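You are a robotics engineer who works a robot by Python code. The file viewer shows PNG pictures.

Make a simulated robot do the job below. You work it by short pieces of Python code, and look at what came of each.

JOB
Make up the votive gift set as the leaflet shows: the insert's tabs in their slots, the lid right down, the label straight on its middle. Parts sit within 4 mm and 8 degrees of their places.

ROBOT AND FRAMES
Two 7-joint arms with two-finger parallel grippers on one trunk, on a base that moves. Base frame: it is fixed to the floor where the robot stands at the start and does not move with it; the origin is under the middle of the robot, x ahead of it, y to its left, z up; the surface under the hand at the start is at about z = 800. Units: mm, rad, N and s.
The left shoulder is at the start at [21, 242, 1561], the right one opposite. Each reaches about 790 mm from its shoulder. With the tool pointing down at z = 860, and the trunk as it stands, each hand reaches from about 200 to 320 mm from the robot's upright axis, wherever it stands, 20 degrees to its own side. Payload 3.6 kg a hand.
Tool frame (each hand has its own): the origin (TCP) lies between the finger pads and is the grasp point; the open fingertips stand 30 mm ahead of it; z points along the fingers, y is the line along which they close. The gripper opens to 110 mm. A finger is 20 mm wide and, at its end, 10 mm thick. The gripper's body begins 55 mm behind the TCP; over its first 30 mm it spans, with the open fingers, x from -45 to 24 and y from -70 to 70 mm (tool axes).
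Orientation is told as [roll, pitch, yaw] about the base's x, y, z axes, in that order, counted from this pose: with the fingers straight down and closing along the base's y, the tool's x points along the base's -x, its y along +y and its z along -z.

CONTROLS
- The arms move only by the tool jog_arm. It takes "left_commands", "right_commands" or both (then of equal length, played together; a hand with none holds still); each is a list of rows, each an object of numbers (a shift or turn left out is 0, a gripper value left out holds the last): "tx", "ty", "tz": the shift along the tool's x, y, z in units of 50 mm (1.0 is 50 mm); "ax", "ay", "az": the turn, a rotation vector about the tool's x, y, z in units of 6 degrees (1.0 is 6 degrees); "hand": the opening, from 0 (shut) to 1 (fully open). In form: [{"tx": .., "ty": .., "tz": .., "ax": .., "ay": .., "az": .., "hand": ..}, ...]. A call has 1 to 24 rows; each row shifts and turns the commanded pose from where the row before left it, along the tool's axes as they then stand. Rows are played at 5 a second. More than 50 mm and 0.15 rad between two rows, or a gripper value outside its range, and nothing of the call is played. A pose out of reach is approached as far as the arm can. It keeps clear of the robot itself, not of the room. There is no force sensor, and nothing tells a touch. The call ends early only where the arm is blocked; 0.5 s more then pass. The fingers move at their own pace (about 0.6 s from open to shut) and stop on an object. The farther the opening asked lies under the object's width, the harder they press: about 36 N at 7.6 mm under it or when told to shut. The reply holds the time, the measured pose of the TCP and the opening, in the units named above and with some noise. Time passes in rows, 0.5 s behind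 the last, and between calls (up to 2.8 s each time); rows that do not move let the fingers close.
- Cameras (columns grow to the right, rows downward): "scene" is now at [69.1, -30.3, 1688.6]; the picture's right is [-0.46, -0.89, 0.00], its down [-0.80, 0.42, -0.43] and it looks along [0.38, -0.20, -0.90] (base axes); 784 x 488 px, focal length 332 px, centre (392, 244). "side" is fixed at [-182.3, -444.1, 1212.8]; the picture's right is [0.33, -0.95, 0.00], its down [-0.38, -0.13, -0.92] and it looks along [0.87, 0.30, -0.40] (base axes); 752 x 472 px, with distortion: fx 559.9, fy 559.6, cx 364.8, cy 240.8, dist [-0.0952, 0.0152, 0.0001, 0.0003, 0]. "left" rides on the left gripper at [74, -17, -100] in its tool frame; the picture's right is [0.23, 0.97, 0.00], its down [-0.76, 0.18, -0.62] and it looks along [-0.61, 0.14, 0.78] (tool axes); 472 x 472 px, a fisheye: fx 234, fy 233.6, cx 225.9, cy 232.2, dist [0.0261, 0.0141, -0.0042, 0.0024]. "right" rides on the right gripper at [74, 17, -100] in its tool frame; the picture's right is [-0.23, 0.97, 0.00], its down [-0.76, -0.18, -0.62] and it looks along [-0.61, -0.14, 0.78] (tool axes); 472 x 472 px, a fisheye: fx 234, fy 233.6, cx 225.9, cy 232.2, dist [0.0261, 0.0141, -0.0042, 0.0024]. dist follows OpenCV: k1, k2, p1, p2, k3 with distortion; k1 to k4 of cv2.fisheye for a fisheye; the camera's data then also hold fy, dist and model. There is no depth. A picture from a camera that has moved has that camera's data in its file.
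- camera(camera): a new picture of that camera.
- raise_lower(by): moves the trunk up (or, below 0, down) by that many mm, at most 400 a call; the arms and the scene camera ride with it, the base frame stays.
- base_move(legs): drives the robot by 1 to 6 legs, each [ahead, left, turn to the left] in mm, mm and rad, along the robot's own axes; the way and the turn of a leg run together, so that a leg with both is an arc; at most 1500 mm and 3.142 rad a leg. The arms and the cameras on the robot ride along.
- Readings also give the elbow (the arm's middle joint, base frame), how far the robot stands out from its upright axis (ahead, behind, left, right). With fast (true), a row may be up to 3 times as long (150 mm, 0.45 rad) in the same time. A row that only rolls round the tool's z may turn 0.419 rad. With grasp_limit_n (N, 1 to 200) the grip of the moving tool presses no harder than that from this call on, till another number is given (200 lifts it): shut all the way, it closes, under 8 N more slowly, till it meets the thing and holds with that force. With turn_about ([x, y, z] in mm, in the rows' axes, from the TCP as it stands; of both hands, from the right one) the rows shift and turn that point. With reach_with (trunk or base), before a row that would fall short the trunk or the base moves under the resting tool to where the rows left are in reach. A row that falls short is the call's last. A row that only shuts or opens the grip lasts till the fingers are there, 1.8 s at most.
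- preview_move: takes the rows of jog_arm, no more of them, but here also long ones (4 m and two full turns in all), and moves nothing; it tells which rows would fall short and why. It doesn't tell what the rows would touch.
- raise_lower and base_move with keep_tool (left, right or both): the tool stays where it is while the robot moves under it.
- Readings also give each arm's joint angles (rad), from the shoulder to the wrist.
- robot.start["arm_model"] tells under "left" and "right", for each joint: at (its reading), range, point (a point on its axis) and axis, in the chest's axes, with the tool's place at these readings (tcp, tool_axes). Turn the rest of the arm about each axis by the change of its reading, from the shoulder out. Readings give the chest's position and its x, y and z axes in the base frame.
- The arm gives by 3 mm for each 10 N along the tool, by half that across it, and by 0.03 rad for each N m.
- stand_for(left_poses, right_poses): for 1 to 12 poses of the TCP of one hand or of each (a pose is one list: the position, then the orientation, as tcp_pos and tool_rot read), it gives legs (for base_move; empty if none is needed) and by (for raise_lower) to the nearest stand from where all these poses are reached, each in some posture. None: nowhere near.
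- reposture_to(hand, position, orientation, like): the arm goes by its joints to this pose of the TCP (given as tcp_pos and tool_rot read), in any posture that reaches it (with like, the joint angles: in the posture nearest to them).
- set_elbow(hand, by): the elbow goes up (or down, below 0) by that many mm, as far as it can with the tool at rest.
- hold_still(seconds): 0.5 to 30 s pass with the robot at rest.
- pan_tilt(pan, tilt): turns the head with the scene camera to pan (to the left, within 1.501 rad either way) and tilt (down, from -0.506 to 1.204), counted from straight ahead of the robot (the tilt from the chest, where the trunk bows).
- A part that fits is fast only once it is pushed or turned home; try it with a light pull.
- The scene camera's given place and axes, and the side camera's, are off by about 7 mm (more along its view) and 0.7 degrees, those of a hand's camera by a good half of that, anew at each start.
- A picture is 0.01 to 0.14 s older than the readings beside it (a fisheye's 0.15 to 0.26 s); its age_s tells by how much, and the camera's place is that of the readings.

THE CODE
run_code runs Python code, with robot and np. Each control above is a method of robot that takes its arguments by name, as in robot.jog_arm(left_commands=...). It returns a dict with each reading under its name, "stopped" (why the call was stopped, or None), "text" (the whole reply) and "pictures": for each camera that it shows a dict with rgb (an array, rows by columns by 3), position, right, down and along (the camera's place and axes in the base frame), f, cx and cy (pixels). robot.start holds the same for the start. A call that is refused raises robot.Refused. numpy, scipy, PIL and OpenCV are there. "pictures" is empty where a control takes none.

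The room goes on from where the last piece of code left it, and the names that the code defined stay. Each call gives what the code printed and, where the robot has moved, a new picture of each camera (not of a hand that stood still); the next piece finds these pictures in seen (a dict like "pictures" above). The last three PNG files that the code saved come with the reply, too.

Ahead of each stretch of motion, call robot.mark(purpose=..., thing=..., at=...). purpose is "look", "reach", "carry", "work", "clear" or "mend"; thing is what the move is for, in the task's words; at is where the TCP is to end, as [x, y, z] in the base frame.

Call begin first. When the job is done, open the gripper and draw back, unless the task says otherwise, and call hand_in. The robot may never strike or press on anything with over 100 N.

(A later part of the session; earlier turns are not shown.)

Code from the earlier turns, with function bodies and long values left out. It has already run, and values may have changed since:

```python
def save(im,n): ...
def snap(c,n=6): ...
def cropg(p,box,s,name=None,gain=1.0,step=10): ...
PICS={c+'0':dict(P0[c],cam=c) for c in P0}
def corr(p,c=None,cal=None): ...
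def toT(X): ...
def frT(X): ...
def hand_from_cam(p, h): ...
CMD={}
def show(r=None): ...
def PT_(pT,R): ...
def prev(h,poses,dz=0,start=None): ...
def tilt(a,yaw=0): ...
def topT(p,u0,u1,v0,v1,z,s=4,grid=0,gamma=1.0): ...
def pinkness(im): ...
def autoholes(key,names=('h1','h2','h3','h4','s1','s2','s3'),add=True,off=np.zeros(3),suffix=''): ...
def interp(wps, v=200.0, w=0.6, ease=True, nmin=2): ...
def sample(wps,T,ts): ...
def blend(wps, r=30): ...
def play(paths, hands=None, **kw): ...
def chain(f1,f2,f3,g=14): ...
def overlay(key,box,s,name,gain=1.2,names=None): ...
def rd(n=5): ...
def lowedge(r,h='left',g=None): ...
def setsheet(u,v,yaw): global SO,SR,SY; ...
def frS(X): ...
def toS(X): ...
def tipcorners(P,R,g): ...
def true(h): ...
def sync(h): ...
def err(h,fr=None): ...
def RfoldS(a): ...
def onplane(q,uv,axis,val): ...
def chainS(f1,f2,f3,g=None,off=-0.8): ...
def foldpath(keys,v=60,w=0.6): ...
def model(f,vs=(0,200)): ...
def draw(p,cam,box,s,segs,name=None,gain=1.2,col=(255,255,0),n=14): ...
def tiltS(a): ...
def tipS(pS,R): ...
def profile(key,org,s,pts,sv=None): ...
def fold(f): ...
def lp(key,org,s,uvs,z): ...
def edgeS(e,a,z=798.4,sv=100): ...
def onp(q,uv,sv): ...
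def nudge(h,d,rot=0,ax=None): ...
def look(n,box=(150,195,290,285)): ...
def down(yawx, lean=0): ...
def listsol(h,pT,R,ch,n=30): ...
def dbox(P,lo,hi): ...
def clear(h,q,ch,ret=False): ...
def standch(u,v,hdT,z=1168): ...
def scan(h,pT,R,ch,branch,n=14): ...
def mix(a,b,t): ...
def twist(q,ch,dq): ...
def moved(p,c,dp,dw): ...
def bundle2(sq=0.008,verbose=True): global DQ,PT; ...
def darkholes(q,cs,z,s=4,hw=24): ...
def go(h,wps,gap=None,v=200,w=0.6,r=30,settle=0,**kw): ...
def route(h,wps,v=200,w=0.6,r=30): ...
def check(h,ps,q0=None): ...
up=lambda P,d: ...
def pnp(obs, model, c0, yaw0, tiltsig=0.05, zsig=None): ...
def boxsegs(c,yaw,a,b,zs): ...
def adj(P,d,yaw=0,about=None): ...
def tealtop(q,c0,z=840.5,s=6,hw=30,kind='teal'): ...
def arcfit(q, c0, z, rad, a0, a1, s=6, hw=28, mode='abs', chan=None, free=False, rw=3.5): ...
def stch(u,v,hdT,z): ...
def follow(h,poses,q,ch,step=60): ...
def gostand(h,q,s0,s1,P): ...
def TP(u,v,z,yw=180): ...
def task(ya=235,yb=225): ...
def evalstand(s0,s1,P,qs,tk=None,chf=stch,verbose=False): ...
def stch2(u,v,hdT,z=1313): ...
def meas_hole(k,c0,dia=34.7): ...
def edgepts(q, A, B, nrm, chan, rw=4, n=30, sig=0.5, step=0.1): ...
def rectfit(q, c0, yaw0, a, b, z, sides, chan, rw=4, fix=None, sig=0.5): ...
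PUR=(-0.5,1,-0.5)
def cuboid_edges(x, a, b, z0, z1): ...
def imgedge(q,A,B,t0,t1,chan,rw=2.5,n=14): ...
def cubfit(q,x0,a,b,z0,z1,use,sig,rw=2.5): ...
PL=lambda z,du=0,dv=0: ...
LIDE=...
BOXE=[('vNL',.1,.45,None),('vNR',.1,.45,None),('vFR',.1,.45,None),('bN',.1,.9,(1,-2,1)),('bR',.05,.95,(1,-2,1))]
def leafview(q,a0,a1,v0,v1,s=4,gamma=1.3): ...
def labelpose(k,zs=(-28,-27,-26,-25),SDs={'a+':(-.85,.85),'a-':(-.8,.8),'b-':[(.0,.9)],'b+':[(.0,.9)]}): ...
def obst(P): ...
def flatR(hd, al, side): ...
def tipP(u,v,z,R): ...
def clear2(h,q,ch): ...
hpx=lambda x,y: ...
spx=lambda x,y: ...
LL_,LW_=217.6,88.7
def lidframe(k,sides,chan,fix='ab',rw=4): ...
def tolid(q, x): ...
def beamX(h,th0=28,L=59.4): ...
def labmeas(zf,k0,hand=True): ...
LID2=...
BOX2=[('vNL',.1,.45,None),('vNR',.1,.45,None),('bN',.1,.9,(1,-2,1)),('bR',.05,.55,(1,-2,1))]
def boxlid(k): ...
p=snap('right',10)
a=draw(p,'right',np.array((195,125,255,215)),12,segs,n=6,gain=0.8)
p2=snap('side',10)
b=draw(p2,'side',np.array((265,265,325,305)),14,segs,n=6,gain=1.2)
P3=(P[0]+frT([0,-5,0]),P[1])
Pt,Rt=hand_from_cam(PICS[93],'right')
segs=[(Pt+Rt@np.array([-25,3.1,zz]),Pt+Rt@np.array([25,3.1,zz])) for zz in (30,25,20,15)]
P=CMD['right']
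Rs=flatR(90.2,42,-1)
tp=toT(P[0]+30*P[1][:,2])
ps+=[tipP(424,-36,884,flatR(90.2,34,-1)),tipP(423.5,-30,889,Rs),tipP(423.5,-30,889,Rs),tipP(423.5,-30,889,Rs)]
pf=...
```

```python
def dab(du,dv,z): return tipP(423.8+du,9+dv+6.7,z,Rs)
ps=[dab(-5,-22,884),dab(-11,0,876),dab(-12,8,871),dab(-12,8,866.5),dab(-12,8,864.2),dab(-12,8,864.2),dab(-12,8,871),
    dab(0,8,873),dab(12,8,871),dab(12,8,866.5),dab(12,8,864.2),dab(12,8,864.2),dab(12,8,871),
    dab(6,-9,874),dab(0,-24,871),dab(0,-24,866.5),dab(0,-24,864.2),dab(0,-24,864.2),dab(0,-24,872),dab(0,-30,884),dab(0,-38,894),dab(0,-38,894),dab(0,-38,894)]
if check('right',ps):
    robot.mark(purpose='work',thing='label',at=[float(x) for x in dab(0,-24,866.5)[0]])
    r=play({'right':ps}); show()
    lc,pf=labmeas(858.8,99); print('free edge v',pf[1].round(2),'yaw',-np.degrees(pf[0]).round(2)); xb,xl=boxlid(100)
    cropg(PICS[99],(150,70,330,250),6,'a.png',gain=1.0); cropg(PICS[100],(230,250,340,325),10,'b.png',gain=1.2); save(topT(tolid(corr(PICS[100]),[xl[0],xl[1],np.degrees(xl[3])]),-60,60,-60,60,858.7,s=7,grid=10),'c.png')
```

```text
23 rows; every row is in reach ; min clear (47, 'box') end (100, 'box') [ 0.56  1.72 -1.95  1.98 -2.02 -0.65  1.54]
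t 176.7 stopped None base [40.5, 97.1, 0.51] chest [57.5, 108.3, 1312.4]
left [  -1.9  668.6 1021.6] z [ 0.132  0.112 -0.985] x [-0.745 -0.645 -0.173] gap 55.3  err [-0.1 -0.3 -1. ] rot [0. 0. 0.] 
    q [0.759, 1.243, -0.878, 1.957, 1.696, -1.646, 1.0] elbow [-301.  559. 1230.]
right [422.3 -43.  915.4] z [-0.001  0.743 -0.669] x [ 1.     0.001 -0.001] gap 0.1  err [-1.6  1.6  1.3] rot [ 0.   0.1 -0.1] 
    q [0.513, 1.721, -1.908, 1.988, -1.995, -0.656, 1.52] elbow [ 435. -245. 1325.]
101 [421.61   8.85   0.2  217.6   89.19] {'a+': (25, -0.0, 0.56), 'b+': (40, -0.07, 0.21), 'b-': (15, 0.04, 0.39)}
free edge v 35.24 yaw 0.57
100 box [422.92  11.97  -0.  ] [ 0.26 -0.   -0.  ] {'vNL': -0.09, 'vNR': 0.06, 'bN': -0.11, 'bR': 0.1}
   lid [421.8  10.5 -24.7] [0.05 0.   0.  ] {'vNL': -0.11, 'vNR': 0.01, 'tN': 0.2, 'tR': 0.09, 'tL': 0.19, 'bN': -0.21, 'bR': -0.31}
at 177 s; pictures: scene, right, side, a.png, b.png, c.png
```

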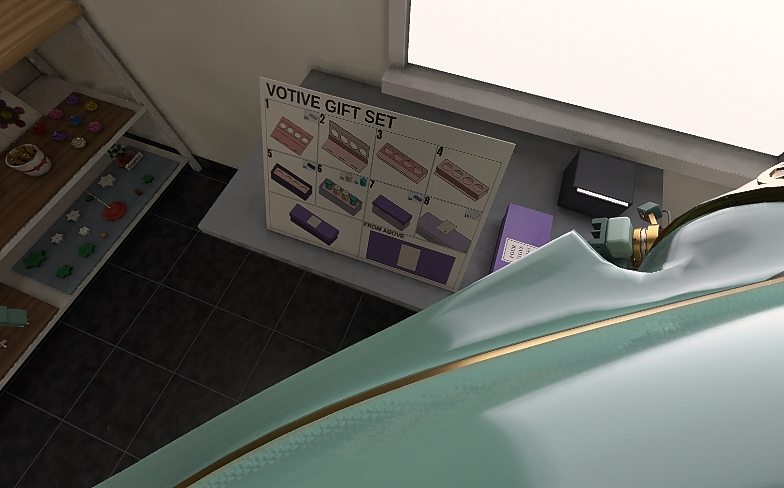

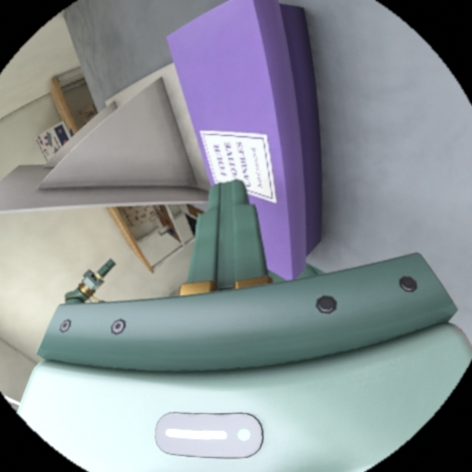

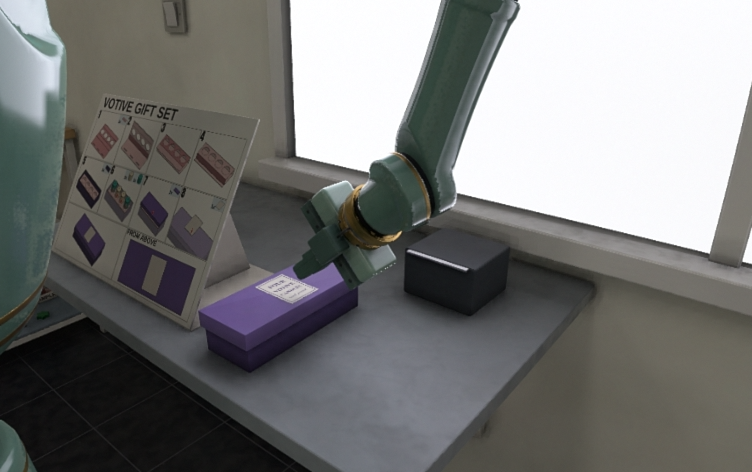

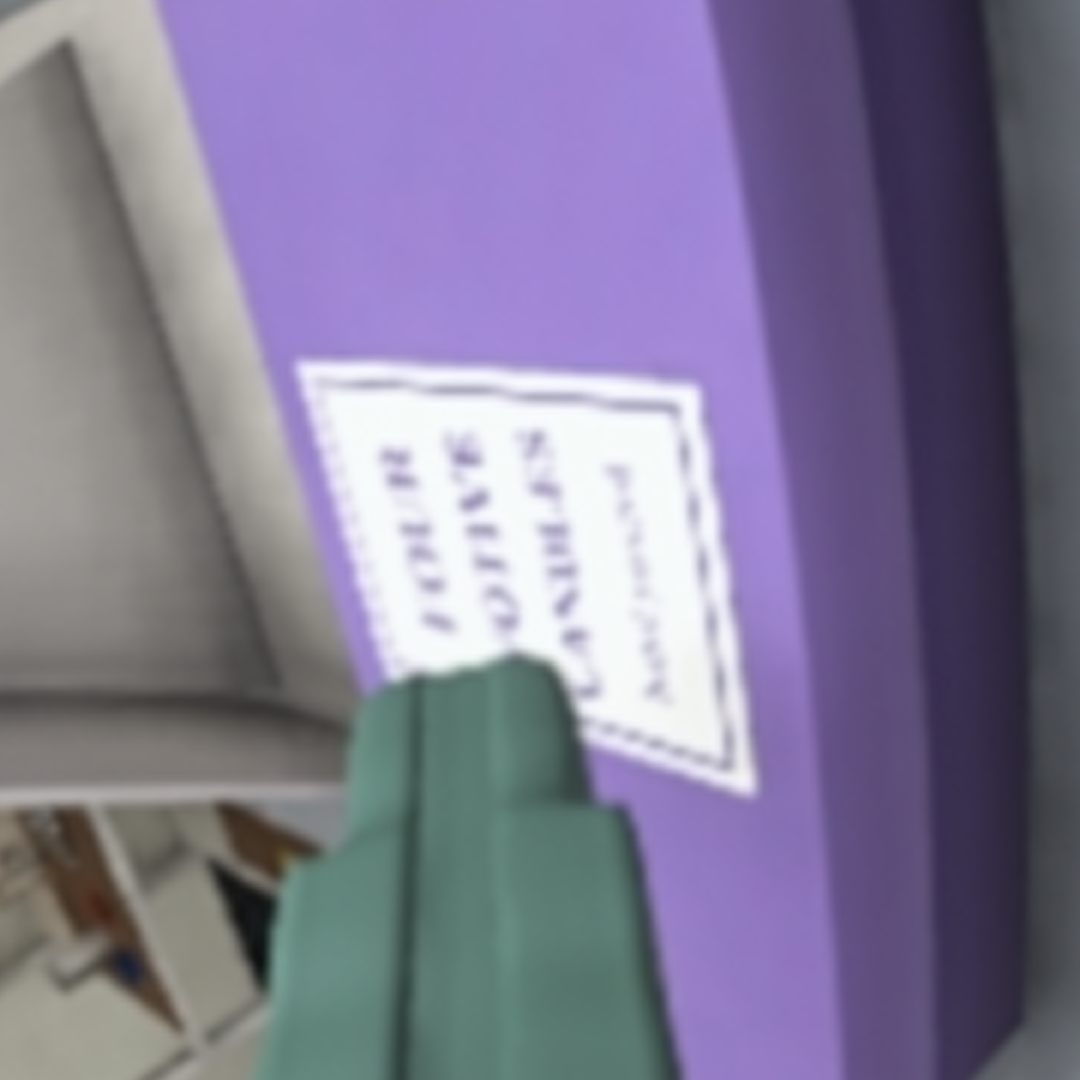

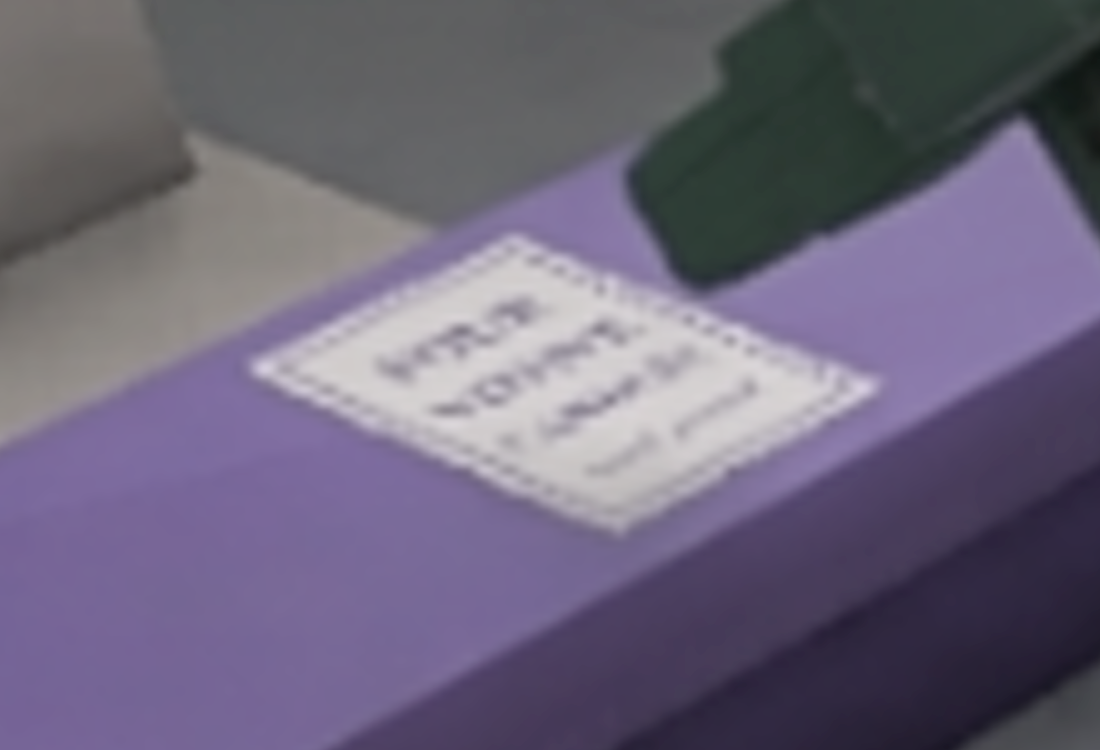

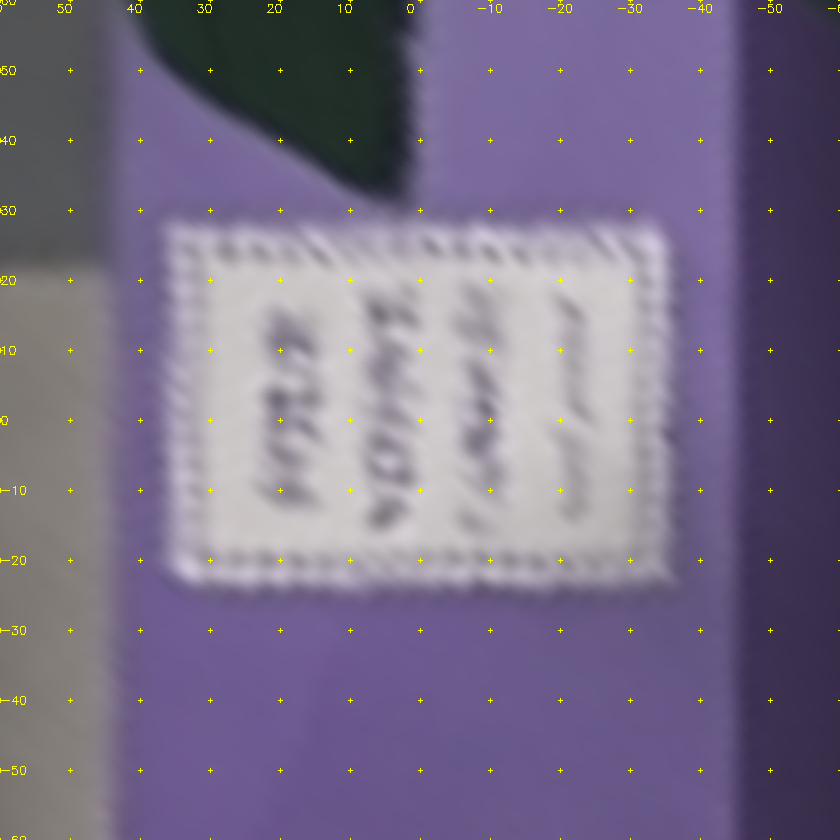

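```python
end=tipP(420,-95,985,flatR(90.2,42,-1))
ps=route('right',[end],v=200); ps+=[ps[-1]]*2
if check('right',ps):
    robot.mark(purpose='clear',thing='gift box',at=[float(x) for x in end[0]])
    r=play({'right':ps},{'right':[0,60]+[110]*(len(ps)-2)}); show()
for c_,k in (('right',102),('side',103),('scene',104)): PICS[k]=snap(c_,10); PICS[k]['cam']=c_
qs=corr(PICS[103])
xb=cubfit(qs,[422.7,11.9,0,0,0,0],209.5,80.7,800,855.5,BOXE,[50,50,.01,1,1e-4,1e-4])
xl=cubfit(qs,[421.9,10.5,-24.7,0,0,0],LL_,LW_,861.2,882.7,LIDE,[50,50,.01,1,1e-2,2e-2])
LABS={'a+':(-.85,.85),'a-':(-.85,.85),'b-':(-.85,.85),'b+':(-.85,.85)}
for z in (858.5,859.2): print('side: label in lid frame',z,*rectfit(tolid(qs,[xl[0],xl[1],np.degrees(xl[3])]),(1.5,0),90,70,50,z,LABS,(0,-1,0),rw=4)[:2])
qh=corr(PICS[102]); save(topT(qh,300,545,-55,75,858,s=4.5,grid=0),'a.png')
x,info,_=rectfit(qh,(422,9),0,LL_,LW_,858,{'a+':(-.85,.85),'a-':(-.85,.85),'b+':[(-.9,-.5),(.3,.9)],'b-':[(-.9,-.5),(.3,.9)]},{'a+':PUR,'a-':PUR,'b+':PUR,'b-':(-1,-1,-1)},rw=5); print('hand: lid',x,info)
print('hand: label in lid frame',*rectfit(tolid(qh,x),(1,0),90,70,50,858.6,LABS,(0,-1,0),rw=4)[:2])
cropg(PICS[103],(190,230,390,380),6,'b.png',gain=1.3);
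```

```text
6 rows; every row is in reach ; min clear (117, 'table') end (188, 'disp') [ 0.39  2.05 -1.89  2.05 -2.22 -0.91  1.83]
t 178.0 stopped None base [40.5, 97.1, 0.512] chest [58.5, 108.3, 1315.2]
left [  -1.8  668.6 1021.5] z [ 0.132  0.112 -0.985] x [-0.745 -0.645 -0.173] gap 55.3  err [-0.  -0.2 -1.1] rot [0. 0. 0.] 
    q [0.752, 1.237, -0.88, 1.95, 1.688, -1.637, 0.995] elbow [-301.  559. 1230.]
right [ 419.9 -114.4 1005.5] z [ 0.001  0.745 -0.667] x [ 1.    -0.002 -0.001] gap 110.0  err [-0.1  2.9  0.4] rot [ 0.1  0.1 -0.3] 
    q [0.429, 2.046, -1.913, 2.061, -2.234, -0.887, 1.831] elbow [ 395. -259. 1423.]
[422.94  11.96  -0.  ] [0.27 0.   0.  ] {'vNL': -0.1, 'vNR': 0.05, 'vFR': 0.1, 'bN': 0.16, 'bR': -0.19}
[421.76  10.65 -24.7 ] [0.18 0.28 0.01] {'vNL': -0.15, 'vNR': 0.1, 'vFR': 0.2, 'tN': 0.2, 'tR': 0.09, 'tF': -0.15, 'tL': 0.0, 'bN': -0.2, 'bR': -0.21}
side: label in lid frame 858.5 [ 2.43  0.37 89.97 71.21 51.09] {'a+': (14, 0.01, 0.4), 'a-': (14, 0.03, 0.25), 'b-': (20, -0.01, 0.3), 'b+': (20, -0.02, 0.25)}
side: label in lid frame 859.2 [ 1.54 -0.6  89.96 71.04 51.  ] {'a+': (14, 0.03, 0.4), 'a-': (14, 0.04, 0.24), 'b-': (20, -0.05, 0.28), 'b+': (20, -0.02, 0.25)}
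hand: lid [421.03  13.     0.03 221.15  89.84] {'a+': (25, -0.01, 0.11), 'a-': (25, 0.01, 0.46), 'b+': (36, 0.04, 0.49), 'b-': (36, -0.02, 0.17)}
hand: label in lid frame [ 2.03  0.35 89.95 72.45 51.75] {'a+': (14, 0.07, 0.4), 'a-': (14, 0.01, 0.15), 'b-': (20, 0.0, 0.12), 'b+': (20, 0.03, 0.25)}
at 178 s; pictures: scene, right, side, a.png, b.png
```

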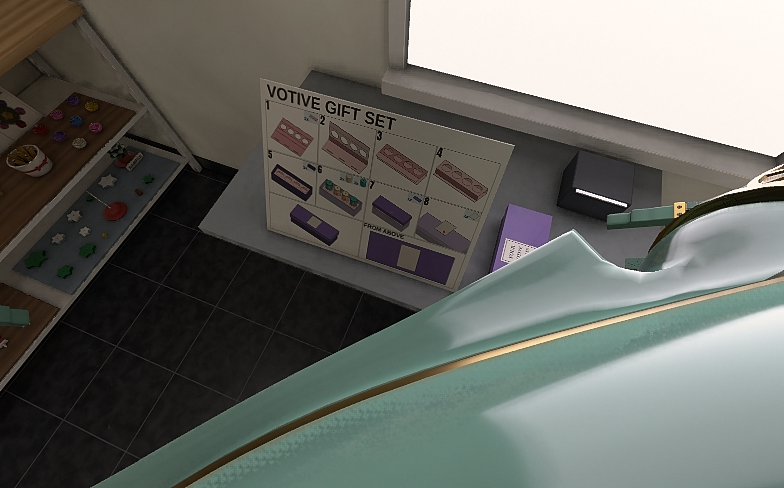

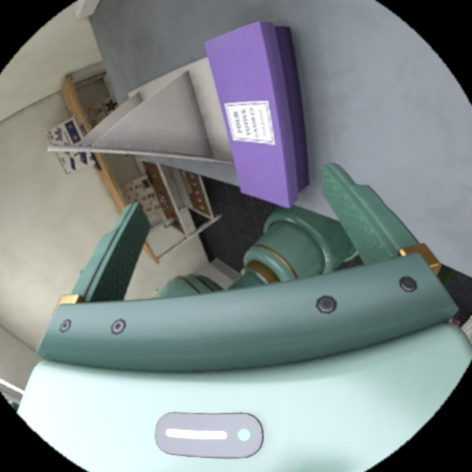

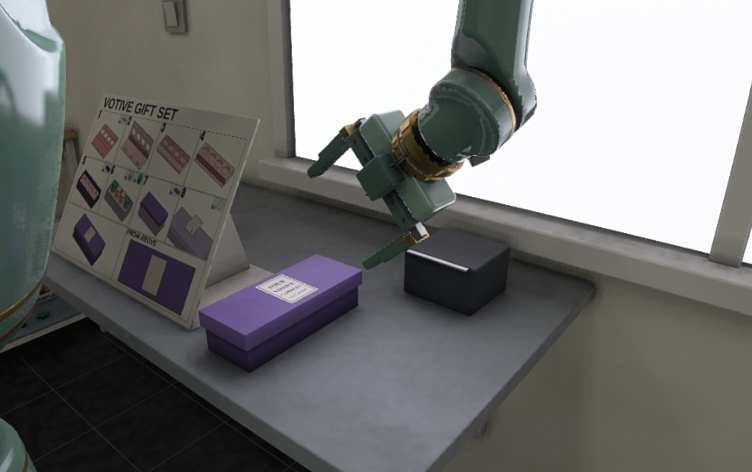

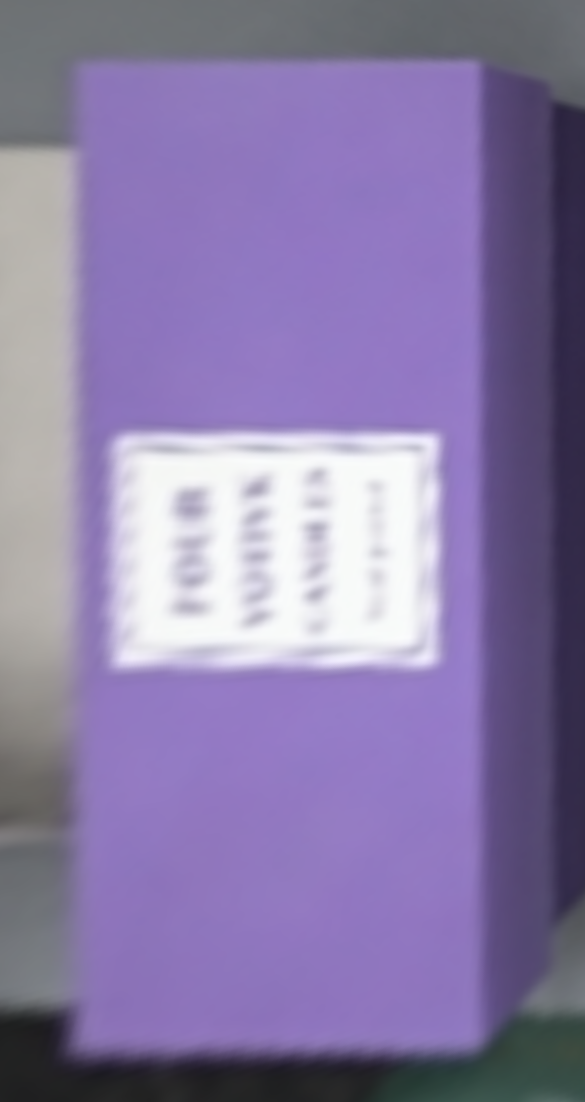

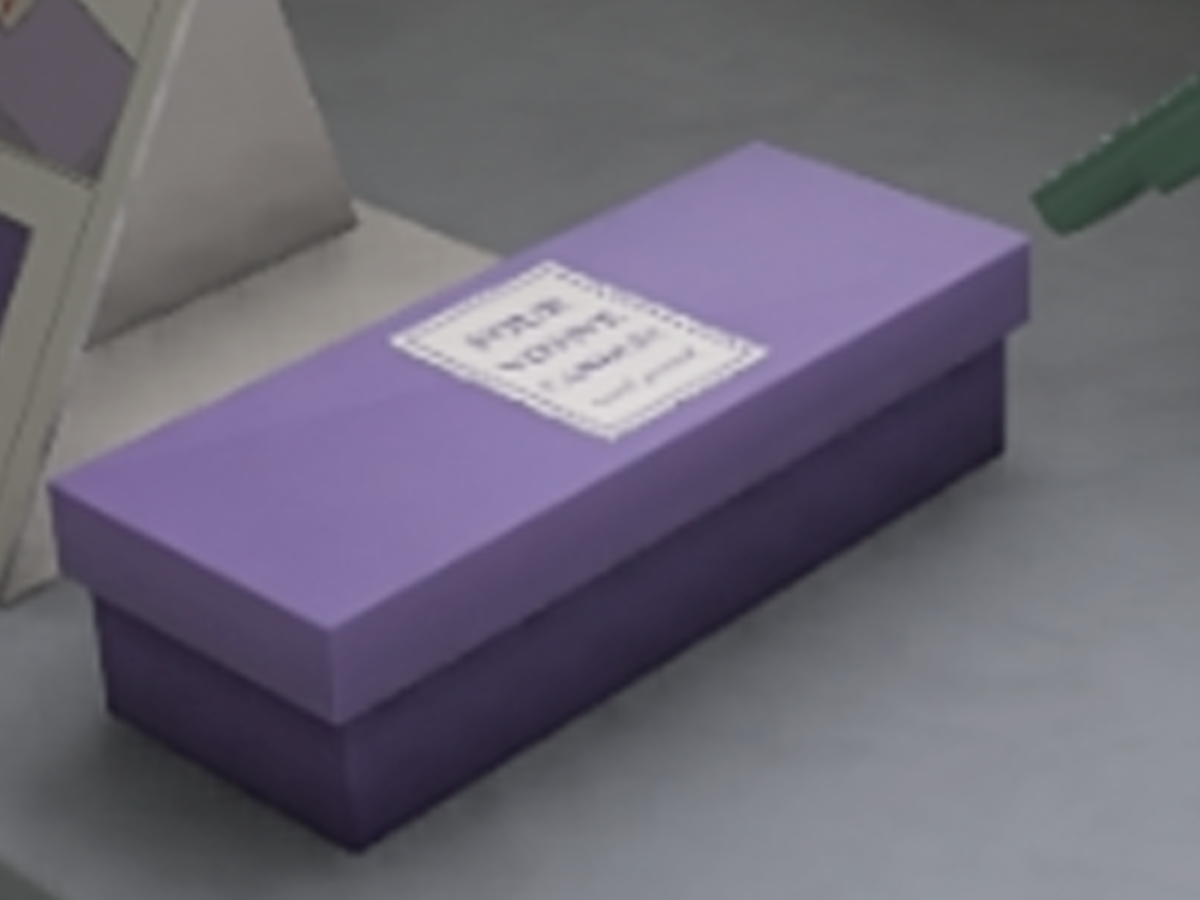

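Request:
hand_in()

```text
Handed in.
```

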